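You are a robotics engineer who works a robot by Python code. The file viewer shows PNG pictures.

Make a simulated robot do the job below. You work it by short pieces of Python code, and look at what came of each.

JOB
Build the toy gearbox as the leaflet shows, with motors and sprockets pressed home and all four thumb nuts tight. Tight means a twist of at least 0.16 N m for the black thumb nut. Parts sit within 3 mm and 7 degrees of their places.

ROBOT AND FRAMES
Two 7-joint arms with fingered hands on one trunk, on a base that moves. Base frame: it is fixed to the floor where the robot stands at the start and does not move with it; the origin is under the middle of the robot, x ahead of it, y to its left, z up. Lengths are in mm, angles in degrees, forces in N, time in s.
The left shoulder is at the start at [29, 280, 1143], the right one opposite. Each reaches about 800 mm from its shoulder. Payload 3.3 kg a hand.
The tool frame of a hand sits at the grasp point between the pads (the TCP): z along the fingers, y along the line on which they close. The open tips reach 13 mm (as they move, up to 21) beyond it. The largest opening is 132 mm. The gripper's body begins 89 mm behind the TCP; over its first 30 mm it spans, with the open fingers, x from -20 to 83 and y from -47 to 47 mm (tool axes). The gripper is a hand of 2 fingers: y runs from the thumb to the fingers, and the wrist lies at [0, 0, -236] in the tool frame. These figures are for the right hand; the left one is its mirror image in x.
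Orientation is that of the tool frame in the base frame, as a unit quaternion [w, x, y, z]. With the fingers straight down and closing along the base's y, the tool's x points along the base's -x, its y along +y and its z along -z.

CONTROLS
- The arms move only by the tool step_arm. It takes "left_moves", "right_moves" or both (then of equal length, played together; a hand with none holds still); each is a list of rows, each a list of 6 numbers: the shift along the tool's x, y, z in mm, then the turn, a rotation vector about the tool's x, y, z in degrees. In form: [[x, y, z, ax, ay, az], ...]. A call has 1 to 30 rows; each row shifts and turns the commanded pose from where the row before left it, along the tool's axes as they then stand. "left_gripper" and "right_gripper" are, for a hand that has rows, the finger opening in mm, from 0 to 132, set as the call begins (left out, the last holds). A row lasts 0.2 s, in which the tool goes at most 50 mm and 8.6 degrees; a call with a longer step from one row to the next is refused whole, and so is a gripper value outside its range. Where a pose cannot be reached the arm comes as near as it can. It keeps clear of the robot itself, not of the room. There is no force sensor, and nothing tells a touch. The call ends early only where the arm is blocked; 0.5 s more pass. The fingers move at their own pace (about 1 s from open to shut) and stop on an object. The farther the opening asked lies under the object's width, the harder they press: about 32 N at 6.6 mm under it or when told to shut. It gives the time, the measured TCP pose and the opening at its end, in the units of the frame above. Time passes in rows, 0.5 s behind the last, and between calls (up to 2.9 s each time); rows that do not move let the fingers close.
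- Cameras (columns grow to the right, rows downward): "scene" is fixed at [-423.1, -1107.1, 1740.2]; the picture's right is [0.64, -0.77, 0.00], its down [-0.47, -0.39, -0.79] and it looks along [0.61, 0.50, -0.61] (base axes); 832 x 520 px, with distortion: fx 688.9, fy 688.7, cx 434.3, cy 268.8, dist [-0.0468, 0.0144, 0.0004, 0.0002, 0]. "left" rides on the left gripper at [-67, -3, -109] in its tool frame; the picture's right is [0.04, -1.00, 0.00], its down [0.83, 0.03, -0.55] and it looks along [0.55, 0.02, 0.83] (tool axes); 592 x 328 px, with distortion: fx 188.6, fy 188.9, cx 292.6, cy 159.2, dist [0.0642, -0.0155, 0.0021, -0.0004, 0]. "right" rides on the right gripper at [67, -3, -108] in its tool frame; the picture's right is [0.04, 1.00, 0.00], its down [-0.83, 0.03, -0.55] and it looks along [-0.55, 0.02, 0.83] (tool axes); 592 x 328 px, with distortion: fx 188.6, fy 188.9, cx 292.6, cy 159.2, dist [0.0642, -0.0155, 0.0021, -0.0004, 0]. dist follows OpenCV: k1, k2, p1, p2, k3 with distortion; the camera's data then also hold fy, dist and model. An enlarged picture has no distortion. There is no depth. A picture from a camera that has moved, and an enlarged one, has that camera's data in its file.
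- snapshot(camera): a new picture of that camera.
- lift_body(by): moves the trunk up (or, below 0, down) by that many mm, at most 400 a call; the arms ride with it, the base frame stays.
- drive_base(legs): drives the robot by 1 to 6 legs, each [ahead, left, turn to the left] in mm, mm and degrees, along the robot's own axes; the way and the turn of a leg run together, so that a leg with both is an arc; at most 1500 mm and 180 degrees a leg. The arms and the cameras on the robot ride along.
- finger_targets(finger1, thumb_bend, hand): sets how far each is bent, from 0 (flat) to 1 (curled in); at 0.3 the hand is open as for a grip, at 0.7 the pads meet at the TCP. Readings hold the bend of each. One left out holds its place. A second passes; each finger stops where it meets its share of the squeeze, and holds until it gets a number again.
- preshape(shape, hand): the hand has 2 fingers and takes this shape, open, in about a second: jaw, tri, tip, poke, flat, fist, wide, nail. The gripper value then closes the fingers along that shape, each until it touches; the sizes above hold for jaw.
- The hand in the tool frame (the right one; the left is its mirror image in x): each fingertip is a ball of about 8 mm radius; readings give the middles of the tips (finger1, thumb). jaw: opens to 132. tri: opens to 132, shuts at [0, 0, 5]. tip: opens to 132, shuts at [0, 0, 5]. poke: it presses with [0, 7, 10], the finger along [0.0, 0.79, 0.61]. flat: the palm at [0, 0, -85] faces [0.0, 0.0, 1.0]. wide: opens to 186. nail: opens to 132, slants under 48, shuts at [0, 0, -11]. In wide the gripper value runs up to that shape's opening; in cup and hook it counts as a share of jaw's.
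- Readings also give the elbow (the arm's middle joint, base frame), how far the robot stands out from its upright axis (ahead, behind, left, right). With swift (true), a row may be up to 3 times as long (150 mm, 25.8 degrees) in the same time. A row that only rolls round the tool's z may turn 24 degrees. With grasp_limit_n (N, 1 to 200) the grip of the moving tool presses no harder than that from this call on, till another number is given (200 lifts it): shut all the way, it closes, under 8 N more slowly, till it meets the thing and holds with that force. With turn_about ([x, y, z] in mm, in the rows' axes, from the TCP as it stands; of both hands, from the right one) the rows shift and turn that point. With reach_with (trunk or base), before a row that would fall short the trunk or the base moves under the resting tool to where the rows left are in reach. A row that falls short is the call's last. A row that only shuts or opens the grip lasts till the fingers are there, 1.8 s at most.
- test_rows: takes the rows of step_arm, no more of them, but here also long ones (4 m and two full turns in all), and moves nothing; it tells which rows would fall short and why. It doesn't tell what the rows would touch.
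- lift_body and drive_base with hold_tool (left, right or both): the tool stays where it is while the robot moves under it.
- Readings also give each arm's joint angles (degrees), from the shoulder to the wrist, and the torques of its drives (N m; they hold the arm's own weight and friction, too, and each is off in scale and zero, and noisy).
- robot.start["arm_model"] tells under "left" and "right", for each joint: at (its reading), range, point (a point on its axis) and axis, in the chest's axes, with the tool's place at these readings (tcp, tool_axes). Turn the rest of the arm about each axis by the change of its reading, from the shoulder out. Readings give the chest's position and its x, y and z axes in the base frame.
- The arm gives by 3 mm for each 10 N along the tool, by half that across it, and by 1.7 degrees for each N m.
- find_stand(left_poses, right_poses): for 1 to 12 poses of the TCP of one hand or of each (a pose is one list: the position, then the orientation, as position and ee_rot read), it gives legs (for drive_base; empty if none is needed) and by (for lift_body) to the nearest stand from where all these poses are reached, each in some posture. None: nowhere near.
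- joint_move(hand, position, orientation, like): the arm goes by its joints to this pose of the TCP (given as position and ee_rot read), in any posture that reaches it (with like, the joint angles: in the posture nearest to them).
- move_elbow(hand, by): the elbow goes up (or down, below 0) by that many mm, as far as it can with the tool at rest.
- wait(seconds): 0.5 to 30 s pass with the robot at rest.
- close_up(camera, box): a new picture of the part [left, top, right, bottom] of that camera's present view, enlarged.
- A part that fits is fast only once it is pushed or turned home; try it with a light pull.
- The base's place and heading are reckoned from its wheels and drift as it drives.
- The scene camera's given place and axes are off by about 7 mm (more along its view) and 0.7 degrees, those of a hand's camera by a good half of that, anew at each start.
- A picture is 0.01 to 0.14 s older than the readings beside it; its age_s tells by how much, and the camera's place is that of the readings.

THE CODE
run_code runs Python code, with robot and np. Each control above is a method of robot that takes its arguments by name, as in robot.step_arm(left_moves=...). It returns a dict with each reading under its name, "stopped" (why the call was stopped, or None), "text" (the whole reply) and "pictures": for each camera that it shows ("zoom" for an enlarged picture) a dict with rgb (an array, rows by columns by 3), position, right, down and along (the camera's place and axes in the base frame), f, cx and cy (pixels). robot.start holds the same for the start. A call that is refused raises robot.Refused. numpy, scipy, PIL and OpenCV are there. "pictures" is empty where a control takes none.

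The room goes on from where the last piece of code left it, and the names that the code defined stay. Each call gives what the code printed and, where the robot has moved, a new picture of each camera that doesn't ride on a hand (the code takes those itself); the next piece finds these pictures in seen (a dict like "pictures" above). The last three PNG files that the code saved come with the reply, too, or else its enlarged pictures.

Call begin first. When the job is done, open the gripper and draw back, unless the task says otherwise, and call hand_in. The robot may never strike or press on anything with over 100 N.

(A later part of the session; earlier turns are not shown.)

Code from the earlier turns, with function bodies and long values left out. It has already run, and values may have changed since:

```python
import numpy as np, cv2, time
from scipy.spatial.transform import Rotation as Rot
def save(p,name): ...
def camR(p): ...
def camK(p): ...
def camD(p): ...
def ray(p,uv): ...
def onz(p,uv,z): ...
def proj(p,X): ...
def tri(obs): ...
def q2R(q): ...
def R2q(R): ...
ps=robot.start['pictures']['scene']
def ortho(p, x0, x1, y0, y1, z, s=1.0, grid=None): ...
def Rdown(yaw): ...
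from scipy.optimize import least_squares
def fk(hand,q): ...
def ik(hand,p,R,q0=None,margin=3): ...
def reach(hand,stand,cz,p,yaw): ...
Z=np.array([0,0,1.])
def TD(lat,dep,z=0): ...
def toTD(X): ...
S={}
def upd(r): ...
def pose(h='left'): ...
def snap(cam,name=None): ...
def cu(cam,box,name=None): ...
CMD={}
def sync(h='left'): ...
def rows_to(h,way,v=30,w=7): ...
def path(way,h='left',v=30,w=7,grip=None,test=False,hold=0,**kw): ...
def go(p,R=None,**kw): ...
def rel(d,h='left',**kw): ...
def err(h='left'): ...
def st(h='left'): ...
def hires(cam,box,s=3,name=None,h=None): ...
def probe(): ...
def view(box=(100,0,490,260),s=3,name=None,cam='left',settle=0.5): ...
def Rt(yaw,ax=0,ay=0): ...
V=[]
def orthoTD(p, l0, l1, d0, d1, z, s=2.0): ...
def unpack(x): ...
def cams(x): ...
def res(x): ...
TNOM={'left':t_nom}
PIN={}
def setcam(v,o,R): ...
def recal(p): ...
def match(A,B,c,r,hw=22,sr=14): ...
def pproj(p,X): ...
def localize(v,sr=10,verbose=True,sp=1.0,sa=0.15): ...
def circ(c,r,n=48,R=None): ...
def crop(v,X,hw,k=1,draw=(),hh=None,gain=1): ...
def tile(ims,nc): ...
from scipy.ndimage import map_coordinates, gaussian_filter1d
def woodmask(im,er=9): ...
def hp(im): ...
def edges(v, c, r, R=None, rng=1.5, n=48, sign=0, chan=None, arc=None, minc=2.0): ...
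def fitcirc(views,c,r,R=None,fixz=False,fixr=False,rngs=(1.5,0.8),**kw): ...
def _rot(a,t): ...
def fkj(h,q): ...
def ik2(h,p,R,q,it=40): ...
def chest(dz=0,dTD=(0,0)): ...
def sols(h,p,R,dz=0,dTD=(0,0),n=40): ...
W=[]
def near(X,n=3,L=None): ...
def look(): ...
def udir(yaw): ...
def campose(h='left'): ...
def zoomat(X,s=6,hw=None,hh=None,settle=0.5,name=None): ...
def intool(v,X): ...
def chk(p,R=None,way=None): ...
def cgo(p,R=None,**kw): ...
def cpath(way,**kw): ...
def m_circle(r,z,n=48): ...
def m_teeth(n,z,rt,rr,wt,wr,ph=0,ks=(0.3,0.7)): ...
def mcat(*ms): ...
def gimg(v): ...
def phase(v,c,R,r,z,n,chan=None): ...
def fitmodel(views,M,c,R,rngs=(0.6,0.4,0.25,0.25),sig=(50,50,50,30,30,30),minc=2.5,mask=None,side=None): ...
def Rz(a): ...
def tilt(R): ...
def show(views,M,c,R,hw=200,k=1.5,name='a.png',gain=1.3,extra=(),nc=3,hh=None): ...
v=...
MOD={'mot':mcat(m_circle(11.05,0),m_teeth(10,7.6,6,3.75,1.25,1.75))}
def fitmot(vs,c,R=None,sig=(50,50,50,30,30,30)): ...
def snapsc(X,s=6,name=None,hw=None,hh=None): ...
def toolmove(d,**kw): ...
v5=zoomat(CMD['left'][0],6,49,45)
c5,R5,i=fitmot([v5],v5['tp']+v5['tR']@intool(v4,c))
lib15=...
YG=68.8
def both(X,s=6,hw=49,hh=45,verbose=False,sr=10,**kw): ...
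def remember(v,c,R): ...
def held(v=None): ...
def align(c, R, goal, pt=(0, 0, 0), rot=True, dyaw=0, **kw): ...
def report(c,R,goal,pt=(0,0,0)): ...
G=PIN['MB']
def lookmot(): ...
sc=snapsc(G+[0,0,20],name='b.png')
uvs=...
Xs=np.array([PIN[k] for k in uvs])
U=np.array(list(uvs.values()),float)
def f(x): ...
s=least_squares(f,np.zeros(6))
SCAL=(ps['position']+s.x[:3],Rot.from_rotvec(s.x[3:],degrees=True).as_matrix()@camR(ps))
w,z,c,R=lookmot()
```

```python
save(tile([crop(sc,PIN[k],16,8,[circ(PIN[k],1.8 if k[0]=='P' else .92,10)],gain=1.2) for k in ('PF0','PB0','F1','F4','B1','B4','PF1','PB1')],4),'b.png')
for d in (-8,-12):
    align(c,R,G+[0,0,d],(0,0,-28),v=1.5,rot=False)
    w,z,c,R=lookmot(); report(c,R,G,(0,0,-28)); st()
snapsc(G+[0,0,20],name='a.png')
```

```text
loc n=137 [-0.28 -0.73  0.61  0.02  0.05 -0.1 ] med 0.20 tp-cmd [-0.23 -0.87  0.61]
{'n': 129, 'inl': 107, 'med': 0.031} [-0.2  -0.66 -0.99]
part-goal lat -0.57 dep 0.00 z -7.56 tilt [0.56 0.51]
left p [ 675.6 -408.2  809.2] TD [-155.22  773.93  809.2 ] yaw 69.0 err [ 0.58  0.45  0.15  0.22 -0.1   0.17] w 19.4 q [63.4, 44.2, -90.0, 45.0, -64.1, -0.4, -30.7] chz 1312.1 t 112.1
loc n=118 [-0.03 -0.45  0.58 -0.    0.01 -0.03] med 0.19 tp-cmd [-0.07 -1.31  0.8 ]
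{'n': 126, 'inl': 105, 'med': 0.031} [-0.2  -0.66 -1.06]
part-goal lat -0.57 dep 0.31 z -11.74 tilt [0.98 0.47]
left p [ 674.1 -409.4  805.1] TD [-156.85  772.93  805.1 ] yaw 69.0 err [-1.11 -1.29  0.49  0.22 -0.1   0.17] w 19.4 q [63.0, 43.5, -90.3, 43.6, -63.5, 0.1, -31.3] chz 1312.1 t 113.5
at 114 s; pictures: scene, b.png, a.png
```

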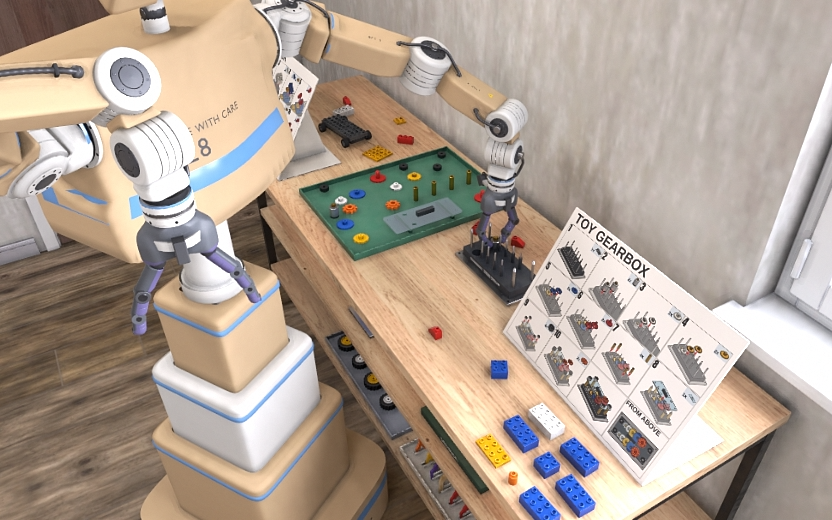

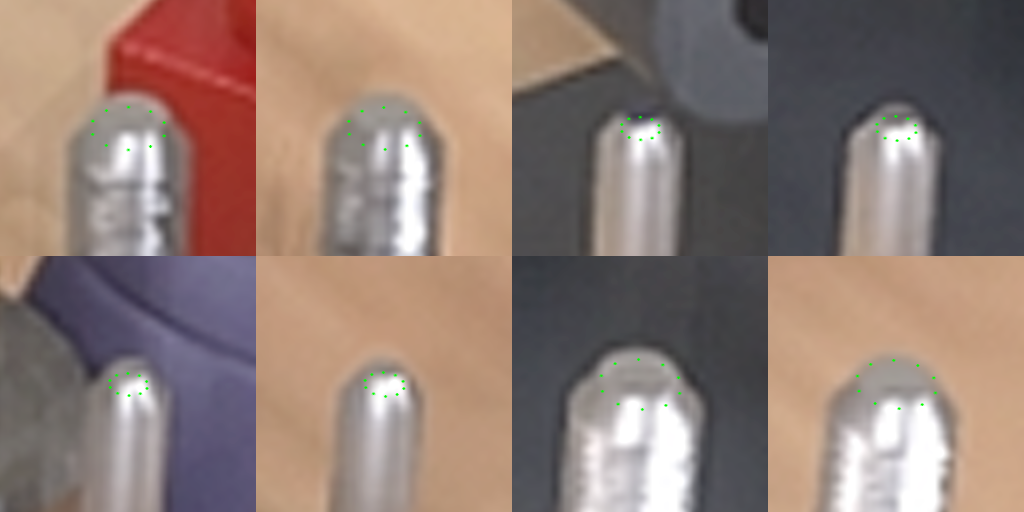

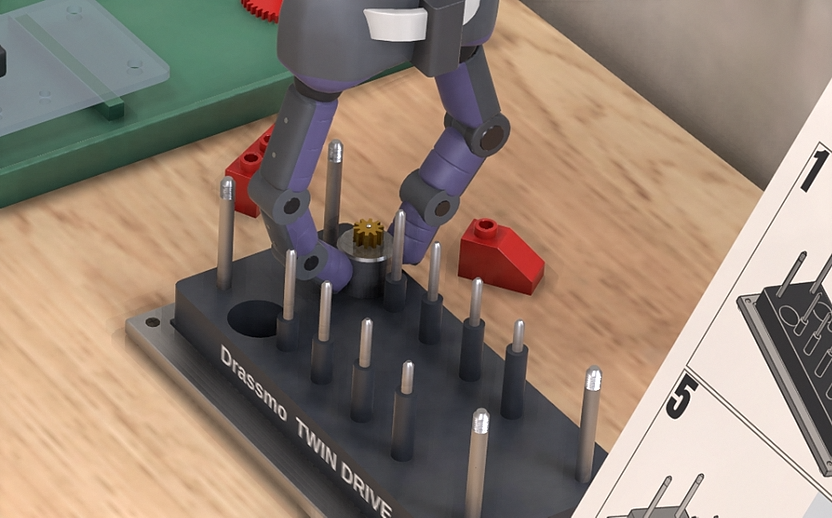

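```python
U2=U-[0.2,2.0]
def f(x):
    q=dict(sc); setcam(q,ps['position']+x[:3],Rot.from_rotvec(x[3:],degrees=True).as_matrix()@camR(ps)); return np.r_[(pproj(q,Xs)-U2).ravel()/0.7,x[:3]/8,x[3:]/0.7]
s=least_squares(f,np.zeros(6)); SCAL=(ps['position']+s.x[:3],Rot.from_rotvec(s.x[3:],degrees=True).as_matrix()@camR(ps))
MOD['mot']=mcat(m_circle(11.0,0),m_teeth(10,7.6,5.96,3.72,1.25,1.75))
toolmove([0,0,0],grip=36); print(S['left_grip_width'])
cgo(np.r_[G[:2],835],Rdown(YG),v=10)
def seatmot(G,zs=np.arange(797,810,1.0)):
    w,z=both(G+[0,0,14]); best=None
    for zz in zs:
        try: c,R,i=fitmodel([z],m_circle(11.0,0),np.r_[G[:2],zz],np.eye(3),rngs=(0.5,0.3),sig=(.02,.02,5,.01,.01,.01))
        except Exception: continue
        if best is None or i['inl']>best[2]['inl']: best=(c,R,i)
    c,R,i=fitmot([z],best[0],sig=(0.03,0.03,5,1,1,30)); print('top z %.2f'%c[2],toTD(c-G),tilt(R),i); return w,z,c,R
w,z,c,R=seatmot(G); show([z],MOD['mot'],c,R,hw=290,hh=240,extra=[circ(G,12.1)],gain=2)
sc=snapsc(G+[0,0,20]); save(crop(sc,c,60,6,[MOD['mot'][0]@R.T+c,circ(G,12.1),circ(PIN['MF'],12.1)],gain=1.3,hh=50),'b.png')
```

```text
35.7
top z 803.72 [ 0.07  0.18 13.52] [0.63 1.57] {'n': 121, 'inl': 71, 'med': 0.09}
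at 116 s; pictures: scene, a.png, b.png
```

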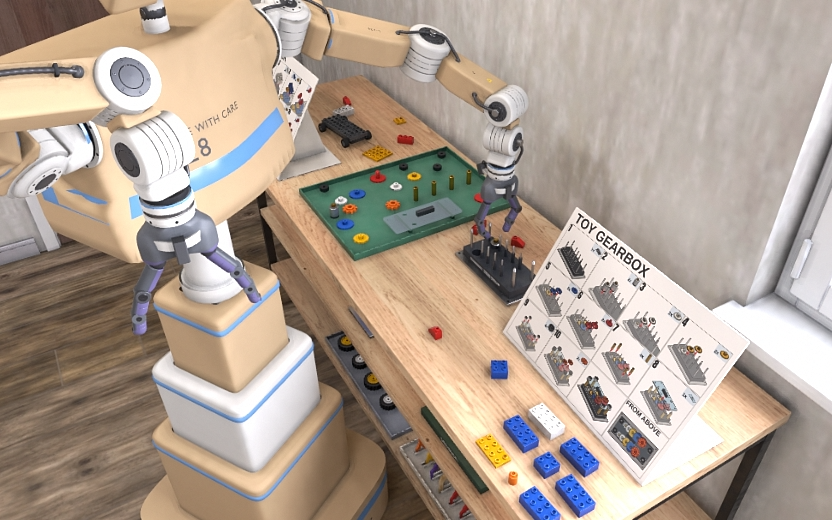

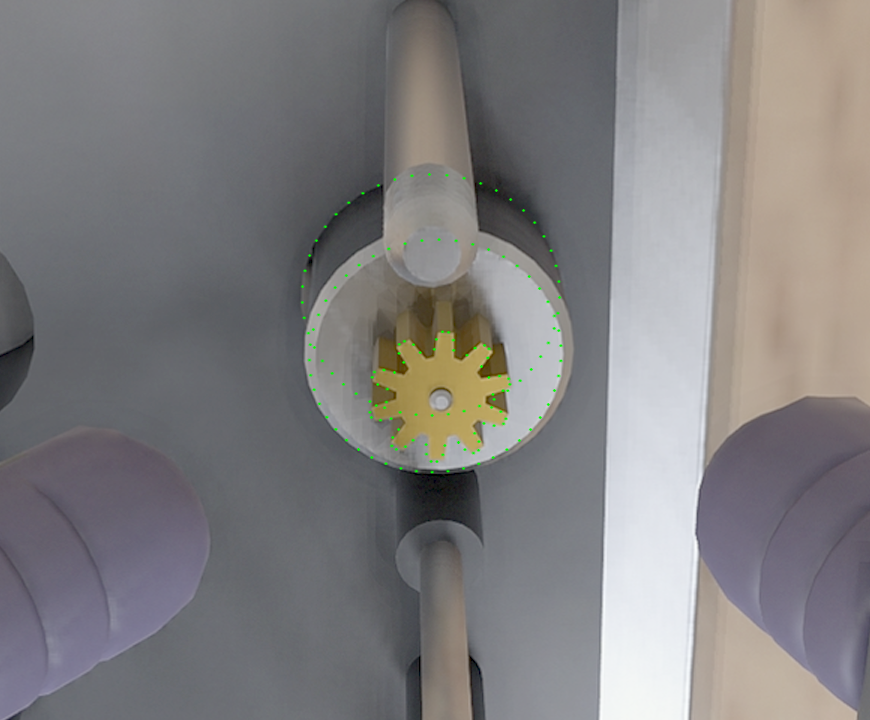

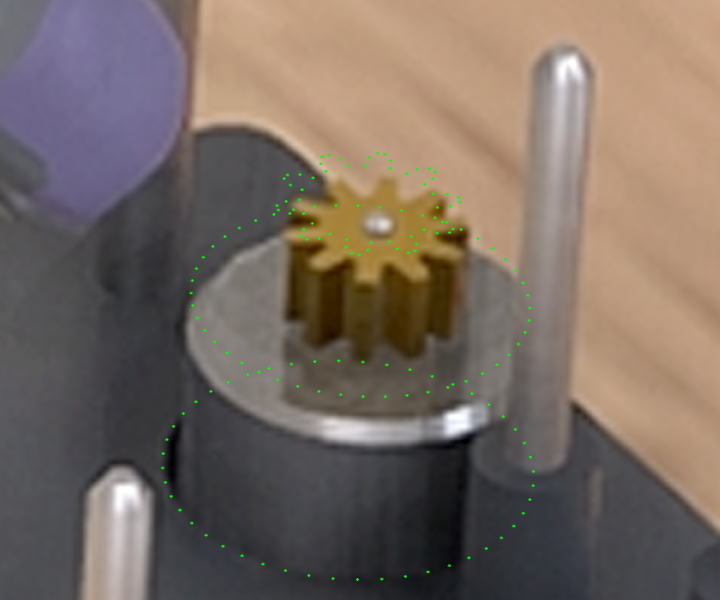

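```python
def multistart(vs,M,c,R,dzs,**kw):
    best=None
    d=(c-vs[0]['position']); d/=abs(d[2])
    for dz in dzs:
        try: r=fitmodel(vs,M,c-d*dz,R,**kw)
        except Exception as e: continue
        if best is None or r[2]['inl']>best[2]['inl']: best=r
    return best
c,R,i=fitmodel([z],MOD['mot'],c,R); print(toTD(c-G),tilt(R),i)
c,R,i=multistart([z,sc],MOD['mot'],c,R,[-3,-2,-1,0,1]); print(toTD(c-G),tilt(R),i)
save(tile([crop(z,c,180,2,[MOD['mot'][0]@R.T+c],gain=1.6,hh=150),crop(sc,c,60,6,[MOD['mot'][0]@R.T+c,circ(G,12.1)],gain=1.3,hh=50)],2),'b.png')
```

```text
[-1.07  0.48 11.06] [0.49 0.1 ] {'n': 98, 'inl': 90, 'med': 0.018}
[-0.66  0.46 11.85] [0.18 0.39] {'n': 195, 'inl': 122, 'med': 0.067}
at 116 s; pictures: b.png
```

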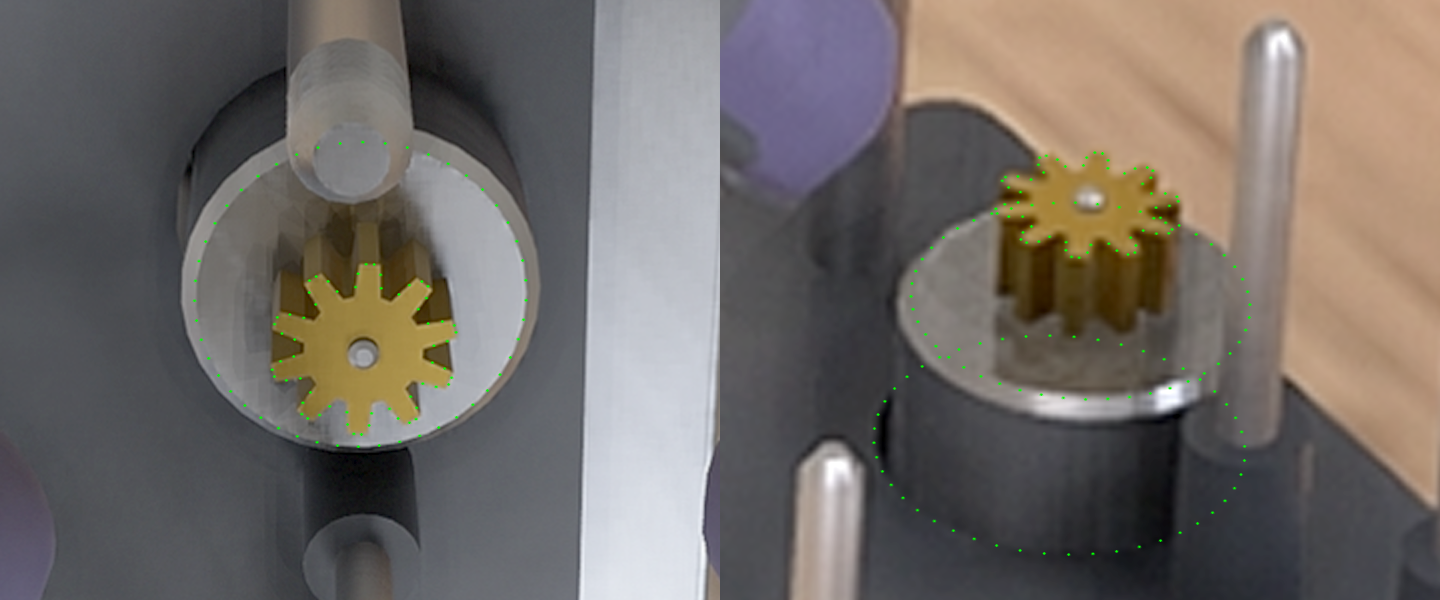

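```python
lib16=r'''
def wrench(t0,h='left'):
    q=S[h+'_joint angles']; J=fkj(h,q)[3].copy(); Rc=np.array(S['chest axes']).T
    dt=np.array(S[h+'_joint torques'])-np.array(t0); Jp=J[:3]/1000
    F=np.linalg.lstsq(Jp.T,dt,rcond=None)[0]; return -toTD(Rc@F)
def press(zs,xy,v=1.5,t0=None,fmax=45):
    t0=t0 or list(S['left_joint torques'])
    for zz in zs:
        go(np.r_[xy,zz],v=v); upd(robot.wait(seconds=0.5)); c=snap('left'); pm=0.6*(c['position']-pose()[1]@TNOM['left'])+0.4*pose()[0]; e=toTD(pm-CMD['left'][0])
        print('cmd %.1f tcp %.1f give'%(zz,pm[2]),e,'F',wrench(t0),'tips',S['left_fingertips'],S['left_grip_width'])
        if e[2]/0.3>fmax: break
'''
open('lib.py','a').write(lib16); exec(lib16)
toolmove([0,0,0],grip=0,grasp_limit_n=200); print(S['left_grip_width'],S['left_fingertips'])
xy=(G+TD(-0.4,0.2))[:2]
go(np.r_[xy,825],v=4)
press([822,819,816,813],xy)
sc=snapsc(G+[0,0,20]); save(crop(sc,c,90,4,[circ(c,11),circ(G,12.1)],gain=1.3,hh=80),'b.png')
```

```text
0.1 [[0.7, 5.2, 4.3], [0.2, -5.1, 3.7]]
cmd 822.0 tcp 821.6 give [-0.01 -0.16 -0.38] F [ 0.15  0.15 -0.28] tips [[0.7, 5.2, 4.3], [0.3, -4.0, 2.0]] 0.1
cmd 819.0 tcp 821.4 give [ 0.2  -0.05  2.36] F [ 2.65 -1.95  7.56] tips [[0.7, 5.2, 4.3], [0.3, -4.0, 2.0]] 0.1
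cmd 816.0 tcp 821.8 give [ 0.2  -0.58  5.82] F [ 3.32 -2.5  12.21] tips [[0.7, 5.2, 4.3], [-0.2, -4.7, 3.2]] 0.1
cmd 813.0 tcp 820.6 give [-0.5  -0.64  7.6 ] F [ 5.97 -4.21 19.88] tips [[0.3, 3.8, 2.9], [-0.2, -4.7, 3.2]] 0.1
at 124 s; pictures: scene, b.png
```

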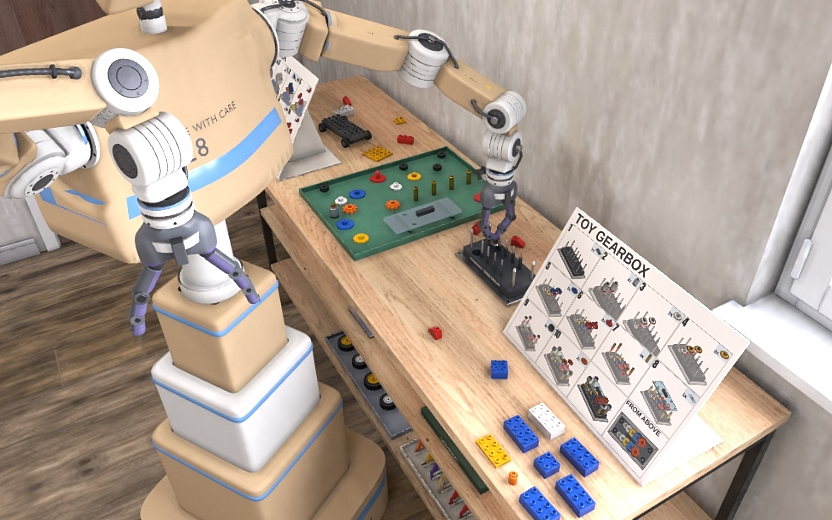

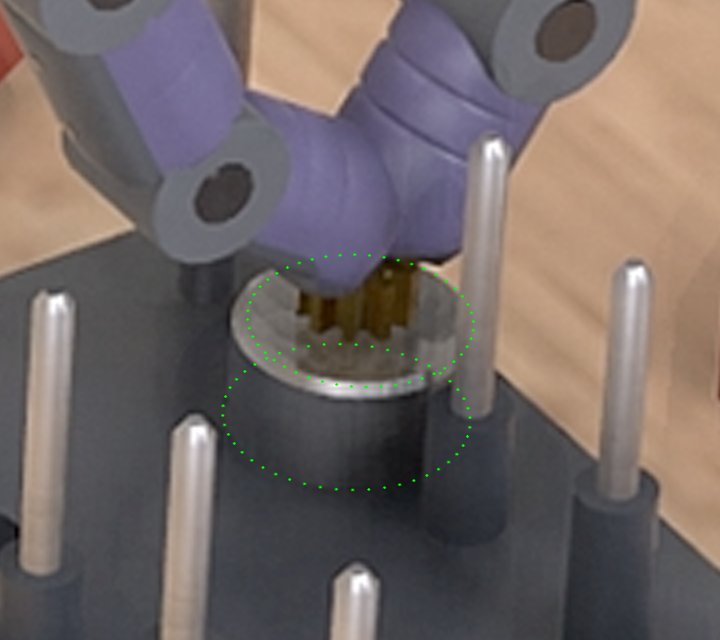

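```python
t0=None
press([810,807],xy)
sc2=snapsc(G+[0,0,20]); save(tile([crop(q,c,70,5,[circ(c,11),circ(G,12.1)],gain=1.3,hh=60) for q in (sc,sc2)],2),'b.png')
```

```text
cmd 810.0 tcp 820.5 give [ 0.02 -1.05 10.46] F [ 0.87 -0.56  6.68] tips [[0.3, 3.8, 2.9], [-0.2, -4.7, 3.2]] 0.1
cmd 807.0 tcp 820.2 give [ 0.06 -1.13 13.2 ] F [ 1.62 -0.78 12.35] tips [[0.5, 4.7, 3.6], [-0.2, -4.7, 3.2]] 0.1
at 126 s; pictures: scene, b.png
```

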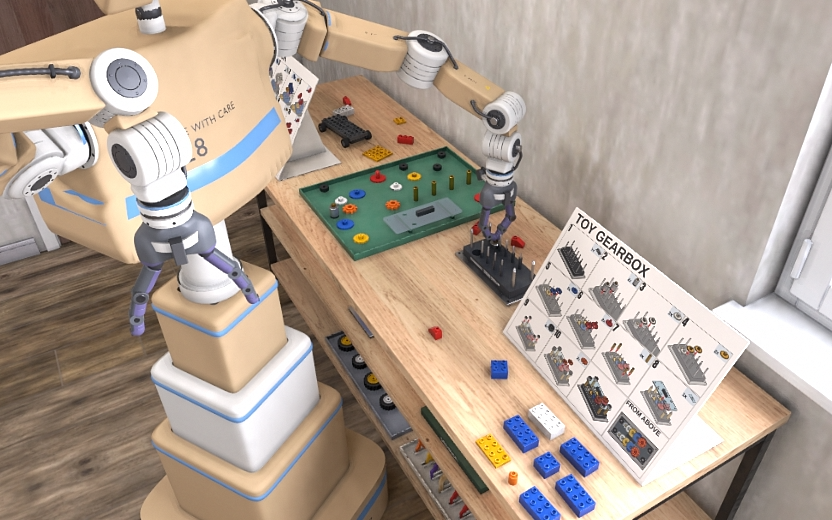

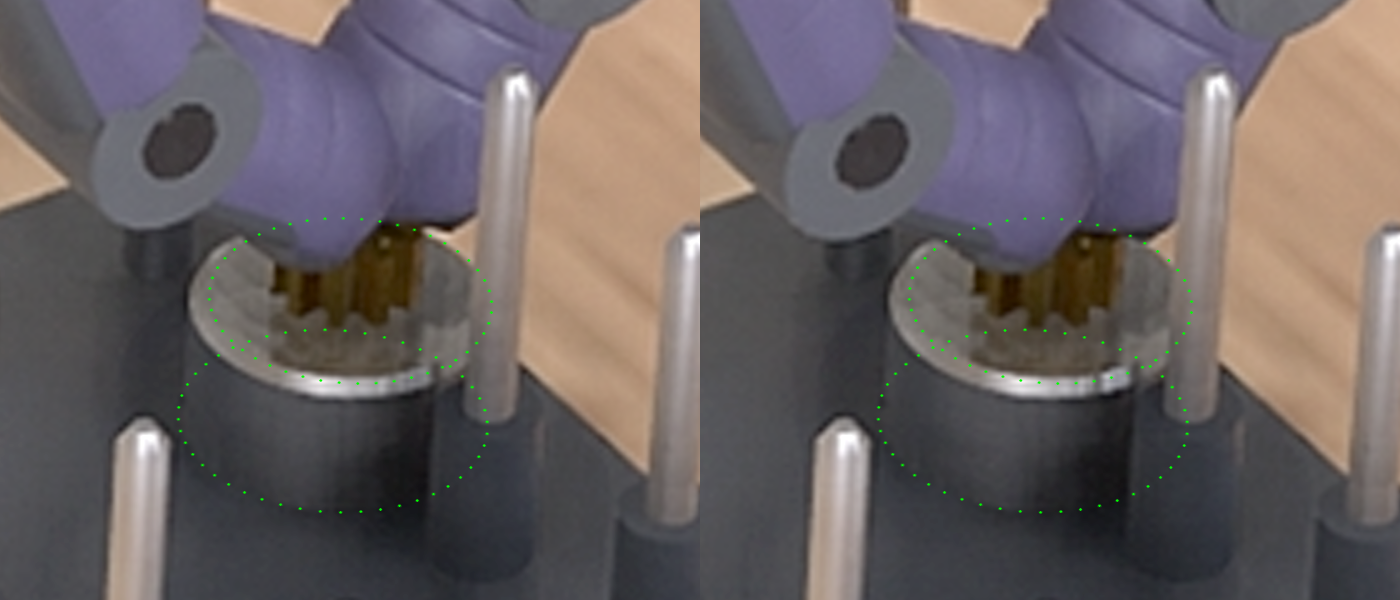

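```python
go(np.r_[xy,830],v=4); toolmove([0,0,0],grip=60)
M0=(PIN['MF']+PIN['MB'])/2
vs=[]
for td,yaw in (((-156,748,862),YG),((-156,745,862),YG+60),((-156,748,862),YG-60)):
    cgo(TD(*td),Rdown(yaw),v=15); w,z=both(M0+[0,0,5],6,75,50,verbose=True); vs.append(z)
sc=snapsc(G+[0,0,20])
c2,R2,i=multistart(vs,MOD['mot'],np.r_[G[:2],c[2]],R,[-2,-1,0,1]); print(toTD(c2-G),c2[2],tilt(R2),i)
print('socket floor',[ (toTD(x[0]),x[1:]) for x in [fitcirc(vs,PIN['MF']-[0,0,d],12,sign=-1,rngs=(1.5,.7,.4)) for d in (17,19)]])
for k,zz in (('F1',801),('B1',801),('F2',808),('F3',815),('F4',822)):
    x=fitcirc(vs+V[:6],np.r_[PIN[k][:2],zz],4.2,rngs=(0.8,.5,.3),minc=1); print(k,toTD(x[0]),x[1:])
save(tile([crop(v,M0,330,1,[MOD['mot'][0]@R2.T+c2],gain=2,hh=240) for v in vs]+[crop(sc,c,82,4,[MOD['mot'][0]@R2.T+c2],gain=1.3,hh=60)],2),'b.png')
```

```text
loc n=303 [ 0.35 -0.05  0.29 -0.04  0.05  0.05] med 0.13 tp-cmd [ 0.77 -0.17  0.65]
loc n=273 [-0.09 -0.58  0.07 -0.07  0.03 -0.05] med 0.15 tp-cmd [-0.26 -1.09  0.27]
loc n=344 [ 0.23 -0.3   0.62  0.08 -0.01 -0.08] med 0.12 tp-cmd [ 0.41 -0.51  0.79]
[-0.04  0.04 12.12] 802.32902326055 [ 0.18 -0.14] {'n': 296, 'inl': 228, 'med': 0.056}
socket floor [(array([-155.78,  724.41,  772.7 ]), (np.float64(11.576967021153449), np.float64(0.0989815023574887), 47)), (array([-155.58,  724.49,  773.45]), (np.float64(11.500236279746083), np.float64(0.12558923862760007), 50))]
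F1 [-174.9   723.9   802.13] (np.float64(3.8828948438849937), np.float64(0.036467245624712985), 289)
B1 [-176.19  773.72  801.  ] (np.float64(4.247473302772144), np.float64(0.02969256826143417), 247)
F2 [-198.81  723.19  809.45] (np.float64(4.133021510021821), np.float64(0.0330835141448994), 330)
F3 [-225.7   722.55  815.02] (np.float64(4.181243687427156), np.float64(0.011091953467184801), 243)
F4 [-252.37  721.65  821.83] (np.float64(4.119256448829244), np.float64(0.018997594676356484), 178)
at 138 s; pictures: scene, b.png
```

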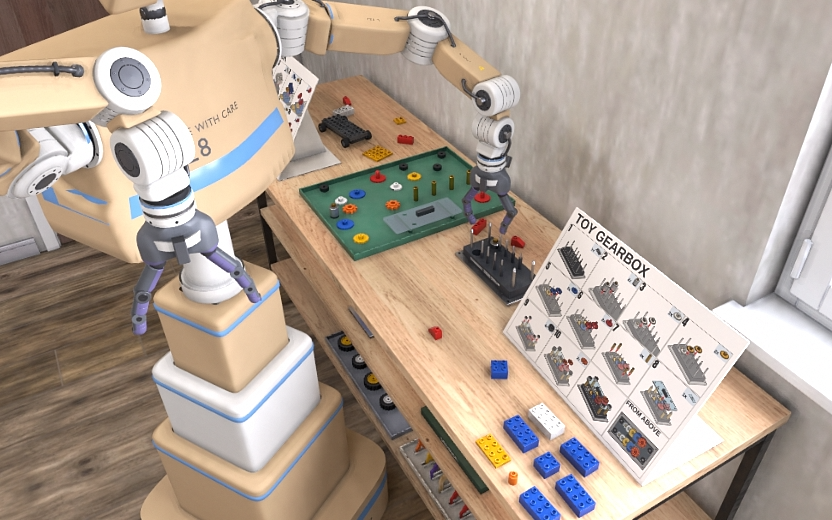

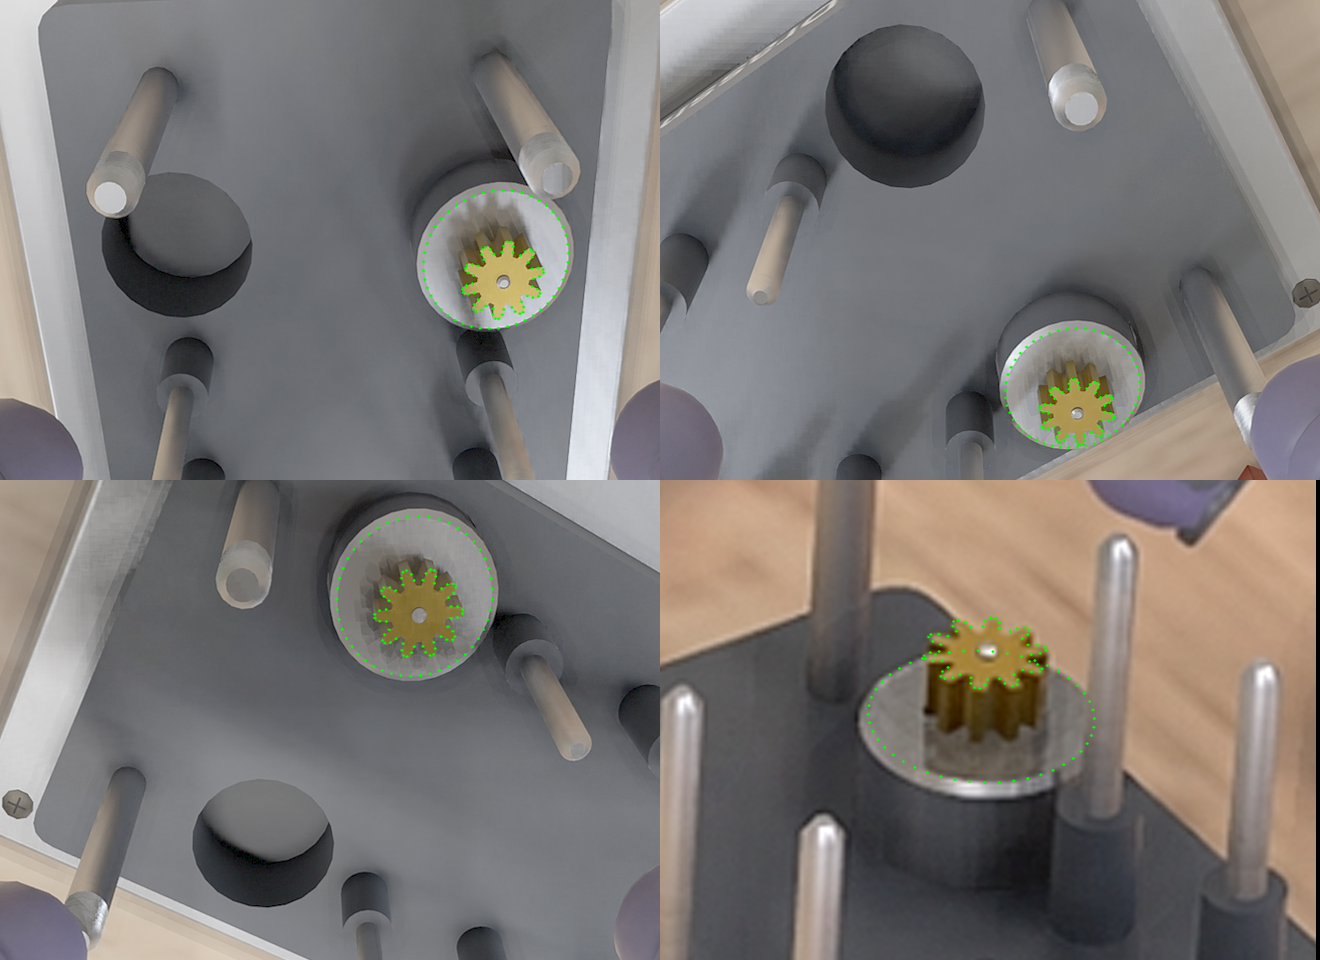

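```python
def zscan(vs,xy,r,zs,arc=None,sign=0):
    out=[]
    for zz in zs:
        sc_=0;n=0
        for v in vs:
            g=gimg(v).mean(-1); P0=circ(np.r_[xy,zz],r-0.12,72); P1=circ(np.r_[xy,zz],r+0.12,72); a=pproj(v,P0); b=pproj(v,P1)
            d=map_coordinates(g,[b[:,1],b[:,0]],order=1,mode='nearest')-map_coordinates(g,[a[:,1],a[:,0]],order=1,mode='nearest')
            if arc is not None:
                u=(P0-np.r_[xy,zz])[:,:2]/r; w=(xy-v['position'][:2]); w/=np.linalg.norm(w); d=d[u@w*arc>0.5]
            sc_+=(abs(d) if sign==0 else d*sign).mean()
        out.append(sc_/len(vs))
    out=np.array(out); return zs[out.argmax()],out.max(),np.median(out)
print('floor',[zscan([v],PIN['MF'][:2],12.1,np.arange(765,782,.1),1,-1) for v in vs+[V[1],V[4]]])
for k,z0 in (('F1',802),('B1',802),('F2',809),('B2',809),('F3',816),('F4',822)):
    print(k,[np.round(zscan([v],PIN[k][:2],4.0,np.arange(z0-4,z0+4,.1),-1)[:2],1).tolist() for v in vs])
c5_,R5_,i=fitmot([v5],c5)
save(tile([crop(vs[0],np.r_[PIN['F1'][:2],802],60,6,[circ(np.r_[PIN['F1'][:2],802.3],4)],gain=2),crop(vs[1],np.r_[PIN['F1'][:2],802],60,6,[circ(np.r_[PIN['F1'][:2],802.3],4)],gain=2),crop(v5,c5_-[0,0,18],120,3,[circ(c5_-R5_[:,2]*d,12,48,R5_) for d in (26,28,30)],gain=1.6),crop(vs[0],PIN['MF'],120,3,[circ(PIN['MF']-[0,0,d],12.1) for d in (18,20)],gain=2)],2),'b.png')
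```

```text
floor [(np.float64(772.8000000000018), np.float32(13.819321), np.float32(1.7106695)), (np.float64(765.2), np.float32(1.298982), np.float32(-0.7320992)), (np.float64(773.0000000000018), np.float32(11.977025), np.float32(1.363173)), (np.float64(772.8000000000018), np.float32(8.274437), np.float32(1.7208769)), (np.float64(772.3000000000017), np.float32(4.7873654), np.float32(0.47736543))]
F1 [[803.8, 22.1], [803.5, 17.3], [803.9, 31.1]]
B1 [[803.9, 28.4], [803.8, 20.7], [803.9, 22.1]]
F2 [[809.3, 15.8], [809.1, 18.3], [809.4, 28.1]]
B2 [[809.3, 26.8], [809.3, 15.8], [809.3, 19.9]]
F3 [[819.9, 1.7], [814.5, 12.7], [812.1, 1.0]]
F4 [[818.8, 0.5], [821.6, 1.0], [825.8, 0.3]]
at 138 s; pictures: b.png
```

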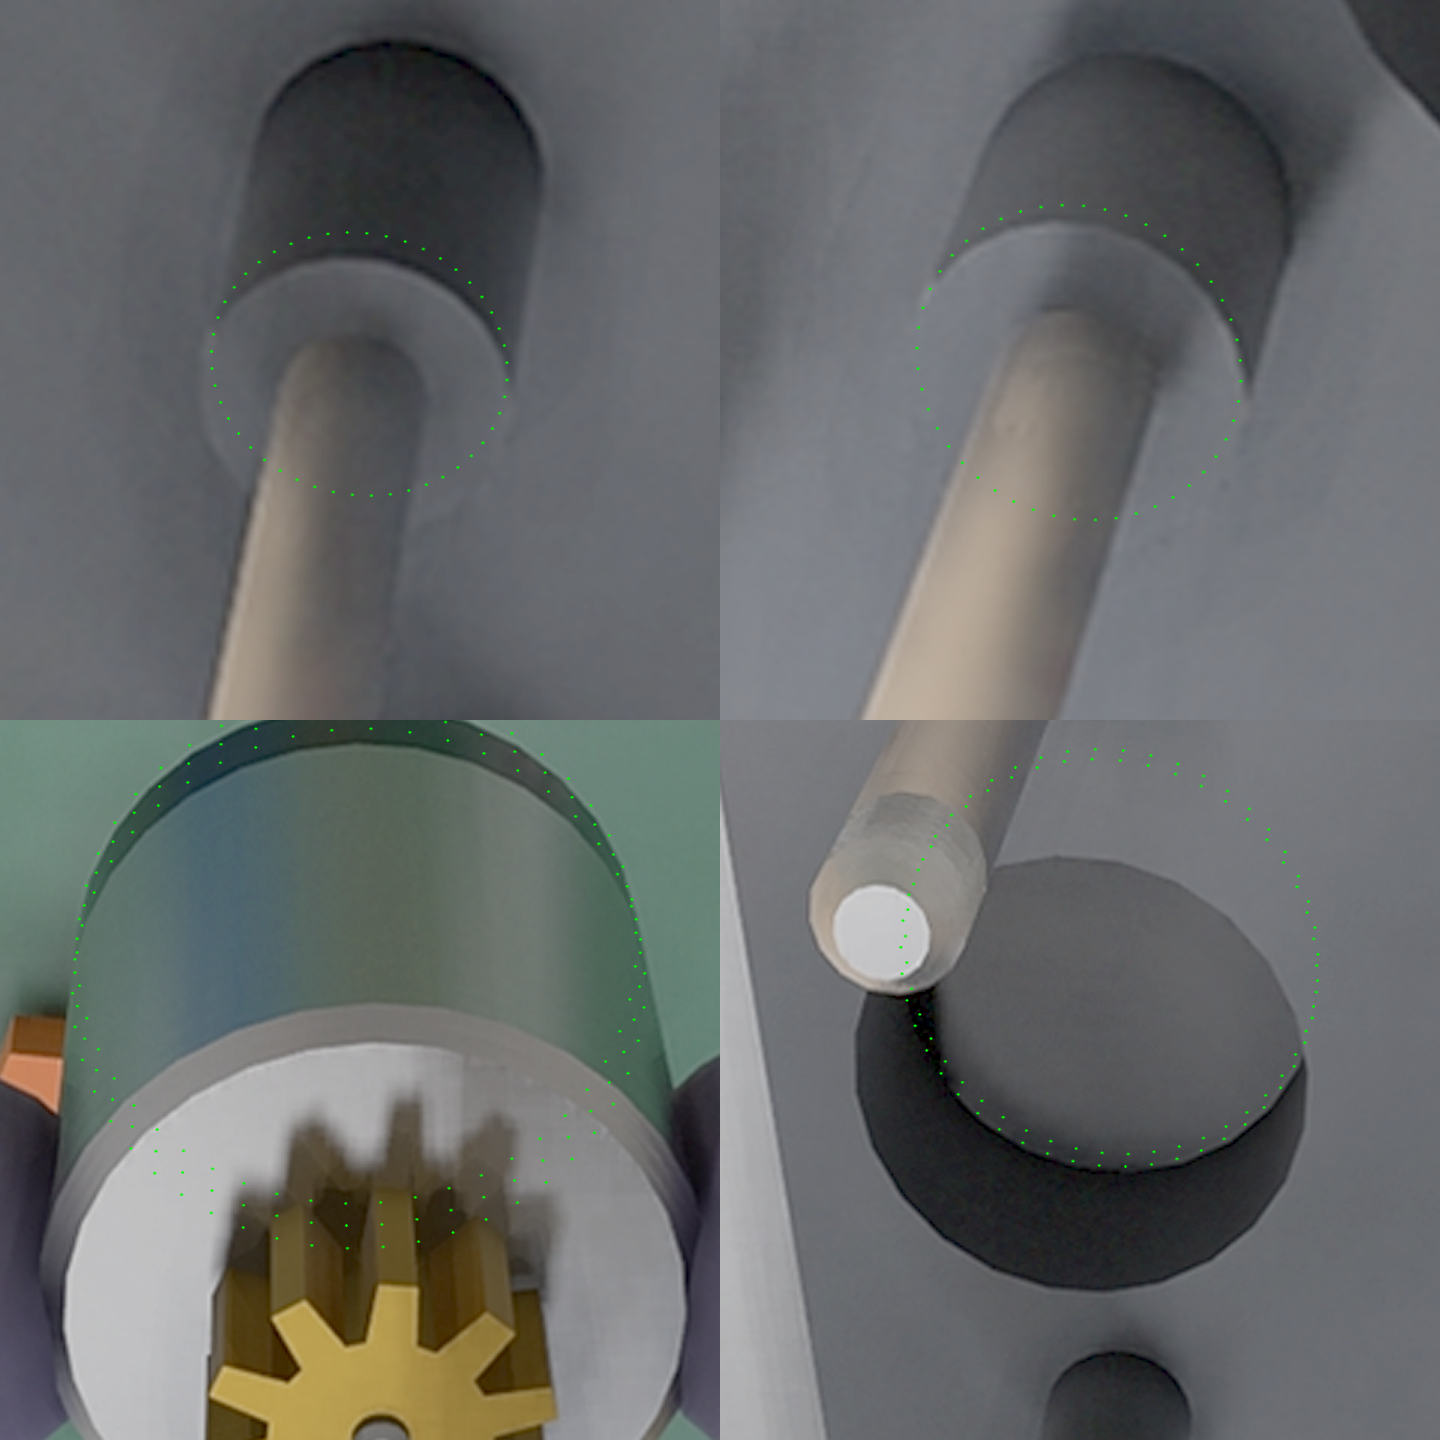

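```python
BOSS={1:803.8,2:809.3,3:814.8,4:820.3}
def pulltest(G,cm,Rm,ztcp=804):
    cgo(np.r_[G[:2],865],Rdown(YG),grip=36,v=15); go(np.r_[G[:2],ztcp],v=8)
    toolmove([0,0,0],grip=0,grasp_limit_n=3); upd(robot.wait(seconds=1)); t0=list(S['left_joint torques']); print(S['left_grip_width'])
    rel([0,0,2.5],v=1); 
    w,z=both(cm); sc=snapsc(G+[0,0,20]); c,R,i=multistart([z,sc],MOD['mot'],cm,Rm,[0,1.2,2.5]); print('pulled:',toTD(c-G),i,'tp-cmd',z['tp']-CMD['left'][0],wrench(t0))
    save(tile([crop(z,c,240,1.5,[MOD['mot'][0]@R.T+c],gain=1.6,hh=200),crop(sc,c,60,6,[MOD['mot'][0]@Rm.T+cm],gain=1.3,hh=50)],2),'b.png')
    rel([0,0,-2.5],v=1); toolmove([0,0,0],grip=36); go(np.r_[G[:2],830],v=8)
pulltest(G,c2,R2)
```

```text
19.0
pulled: [-0.23 -0.04 11.94] {'n': 186, 'inl': 110, 'med': 0.074} tp-cmd [-0.13 -0.86 -1.25] [-0.89  0.71 -3.19]
at 148 s; pictures: scene, b.png
```

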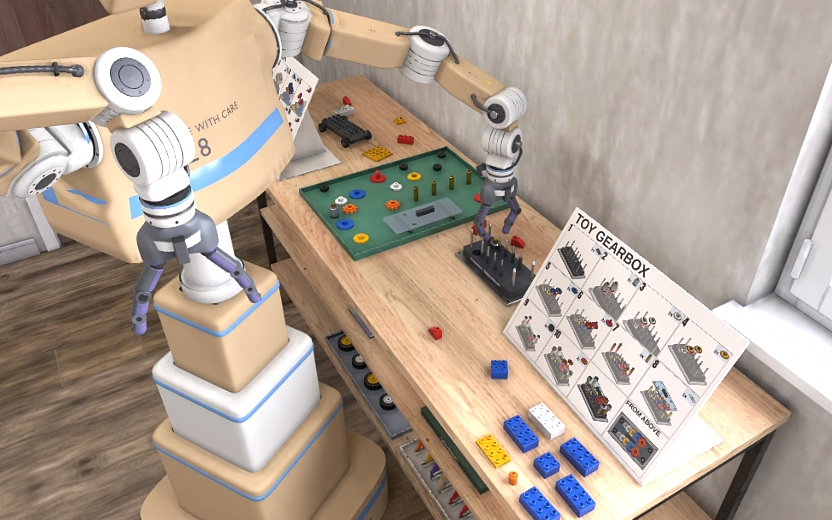

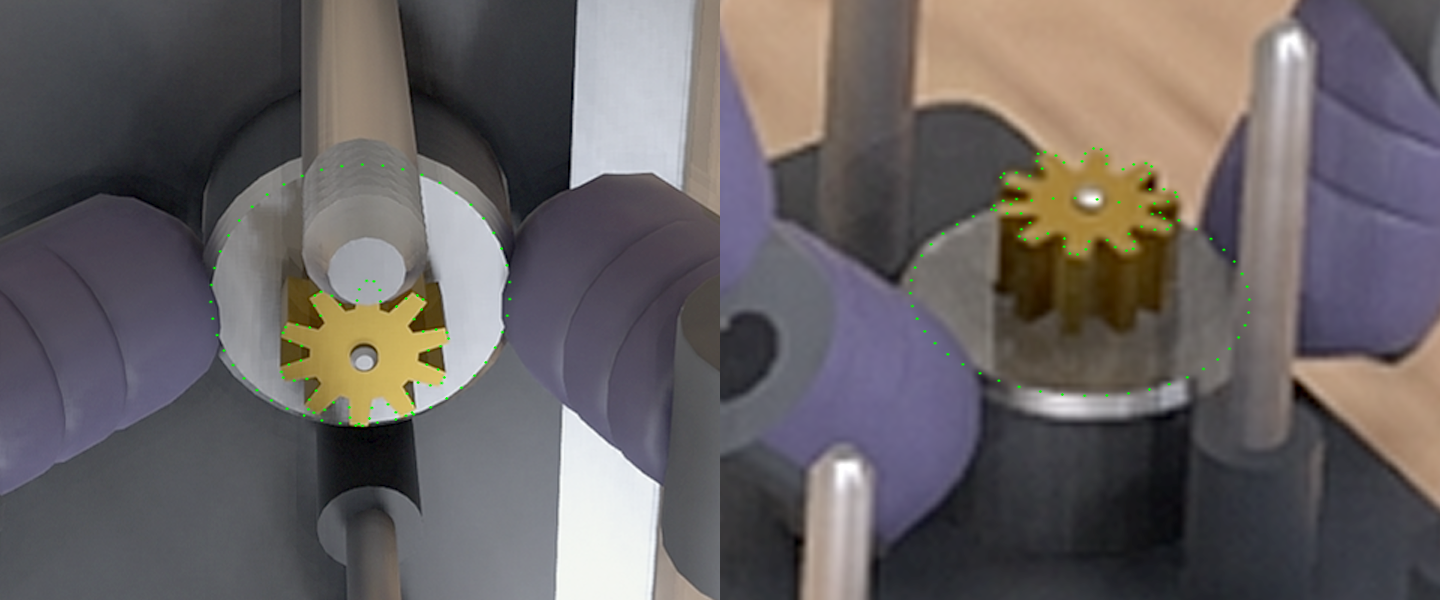

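```python
for v in vs+[v]:
    try: cc,RR,i=fitmodel([v],MOD['mot'],c2,R2); print(toTD(cc-c2),i)
    except Exception as e: print(e)
print('rim',toTD(tri([(W[3],(364,700)),(W[5],(288,452))])[0]))
X=TD(190,520.4,794); yaw=0
way=[(np.r_[G[:2],890],Rdown(YG)),(TD(100,700,890),Rdown(YG)),(X+[0,0,70],Rdown(yaw)),(X+[0,0,22],Rdown(yaw))]
print(path(way+[(X,Rdown(yaw))],test=True))
cpath(way,grip=44); st()
v2=zoomat(X,6,49,45); c,R,i=fitmot([v2],X); print(toTD(c),tilt(R),i); show([v2],MOD['mot'],c,R,hw=290,hh=200)
```

```text
[-0.46  0.2  -1.06] {'n': 101, 'inl': 97, 'med': 0.021}
[-0.25  0.83 -1.48] {'n': 100, 'inl': 85, 'med': 0.026}
[-0.32 -0.32 -1.28] {'n': 95, 'inl': 91, 'med': 0.017}
numpy/_core/fromnumeric.py:3860: RuntimeWarning: Mean of empty slice.
  return _methods._mean(a, axis=axis, dtype=dtype,
numpy/_core/_methods.py:144: RuntimeWarning: invalid value encountered in scalar divide
  ret = ret.dtype.type(ret / rcount)
[0. 0. 0.] {'n': 0, 'inl': 0, 'med': nan}
rim [ -2.35 482.34 775.63]
every row is in reach
left fingertips at the last pose, as now bent (base frame): [[554.0, 28.0, 788.0], [554.0, -24.0, 788.0]]
left p [555.1   1.4 814.7] TD [189.35 521.81 814.7 ] yaw -0.1 err [ 1.11 -1.09 -1.3  -0.11  0.23 -0.11] w 43.5 q [31.3, 88.0, -137.9, 123.1, 20.5, -33.1, -110.7] chz 1318.2 t 153.4
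[189.82 520.69 794.63] [1.31 3.49] {'n': 99, 'inl': 53, 'med': 0.105}
at 154 s; pictures: scene, a.png
```

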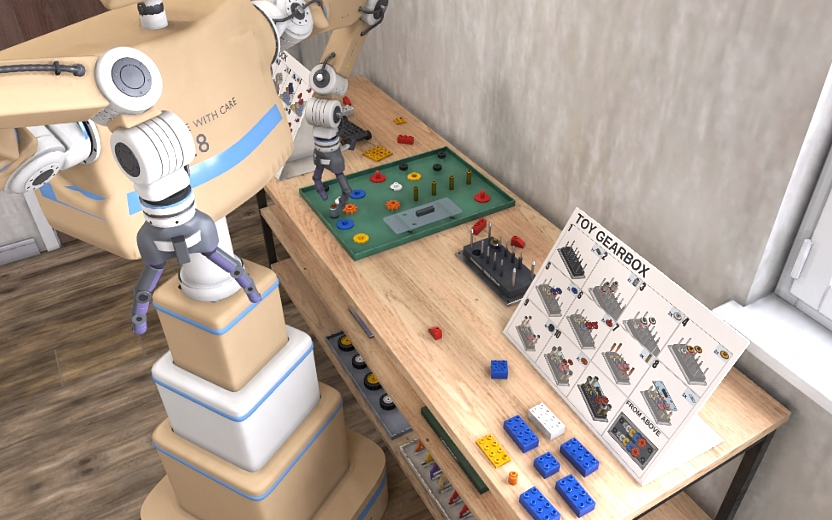

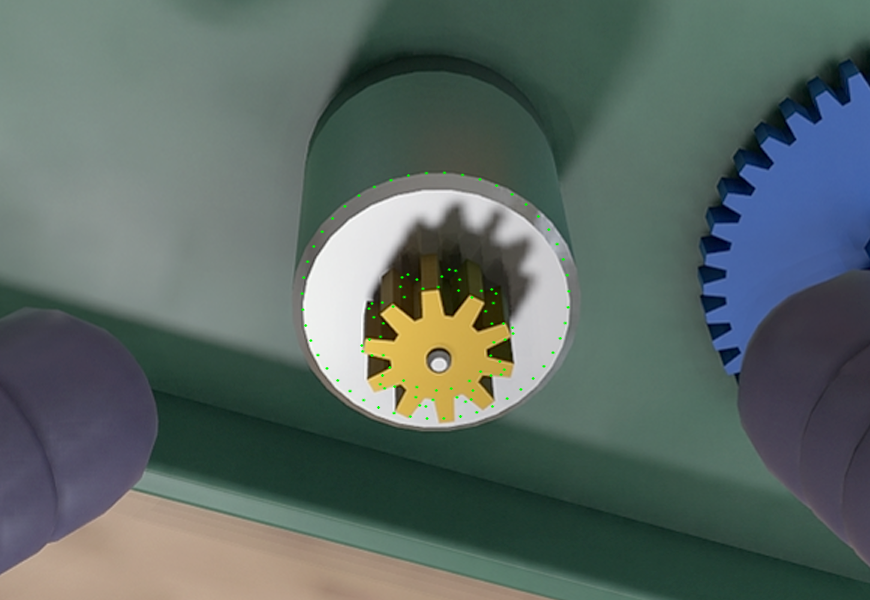

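```python
lib17=r'''
def coarse(v,M,c,R,rng=3.0,step=0.2,phases=(0,),cap=14):
    g=cv2.GaussianBlur(gimg(v),(0,0),0.9); gx=cv2.Sobel(g,cv2.CV_32F,1,0)/8; gy=cv2.Sobel(g,cv2.CV_32F,0,1)/8
    A,B,C=(gx*gx).mean(-1),(gx*gy).mean(-1),(gy*gy).mean(-1); H,W=A.shape
    ds=np.arange(-rng,rng+1e-6,step); D=np.array([[a,b,0] for a in ds for b in ds]); sh=pproj(v,c+D)-pproj(v,c); best=(-1,)
    for ph in phases:
        Rp=R@Rz(ph); P=M[0]@Rp.T+c; q=pproj(v,P); t=pproj(v,P+0.1*M[1]@Rp.T)-q; t/=np.linalg.norm(t,axis=1)[:,None]; nx,ny=-t[:,1],t[:,0]
        Q=np.rint(q[None]+sh[:,None]).astype(int); x=np.clip(Q[...,0],0,W-1); y=np.clip(Q[...,1],0,H-1)
        a,b,cc=A[y,x],B[y,x],C[y,x]; e=np.sqrt(np.maximum(0,a*nx*nx+2*b*nx*ny+cc*ny*ny))-np.sqrt(np.maximum(0,a*ny*ny-2*b*nx*ny+cc*nx*nx))
        s=np.clip(e,-3,cap).mean(1); j=s.argmax()
        if s[j]>best[0]: best=(s[j],c+D[j],Rp)
    return best[1],best[2]
MOD['mot']=mcat(m_circle(10.91,0),m_teeth(10,7.6,5.91,3.69,1.24,1.74))
def fitmot(vs,c,R=None,sig=(50,50,50,30,30,30),rng=3):
    R=np.eye(3) if R is None else R
    c,R=coarse(vs[0],MOD['mot'],np.array(c,float),R,rng,phases=np.arange(0,36,2.))
    return fitmodel(vs,MOD['mot'],c,R,sig=sig,side=[(11.9,-8,-22)])
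'''
open('lib.py','a').write(lib17); exec(lib17)
c,R,i=fitmot([v2],X); print(toTD(c),tilt(R),i)
X2=np.r_[c[:2],794.0]
cgo(X2,v=8); v3=zoomat(X2,6,49,45); c,R,i=fitmot([v3],c); print(toTD(c),tilt(R),i,intool(v3,c)); st()
show([v3],MOD['mot'],c,R,hw=290,hh=200)
```

```text
[189.63 520.26 796.02] [0.11 0.46] {'n': 135, 'inl': 127, 'med': 0.016}
[189.42 520.48 795.47] [0.21 0.53] {'n': 134, 'inl': 126, 'med': 0.023} [-0.04 -0.21 -1.77]
left p [554.    2.1 793. ] TD [189.64 520.54 793.  ] yaw -0.1 err [ 0.26 -0.09 -1.    0.    0.11 -0.11] w 43.5 q [29.6, 82.7, -137.9, 118.4, 22.1, -33.1, -107.4] chz 1318.2 t 155.3
at 155 s; pictures: scene, a.png
```

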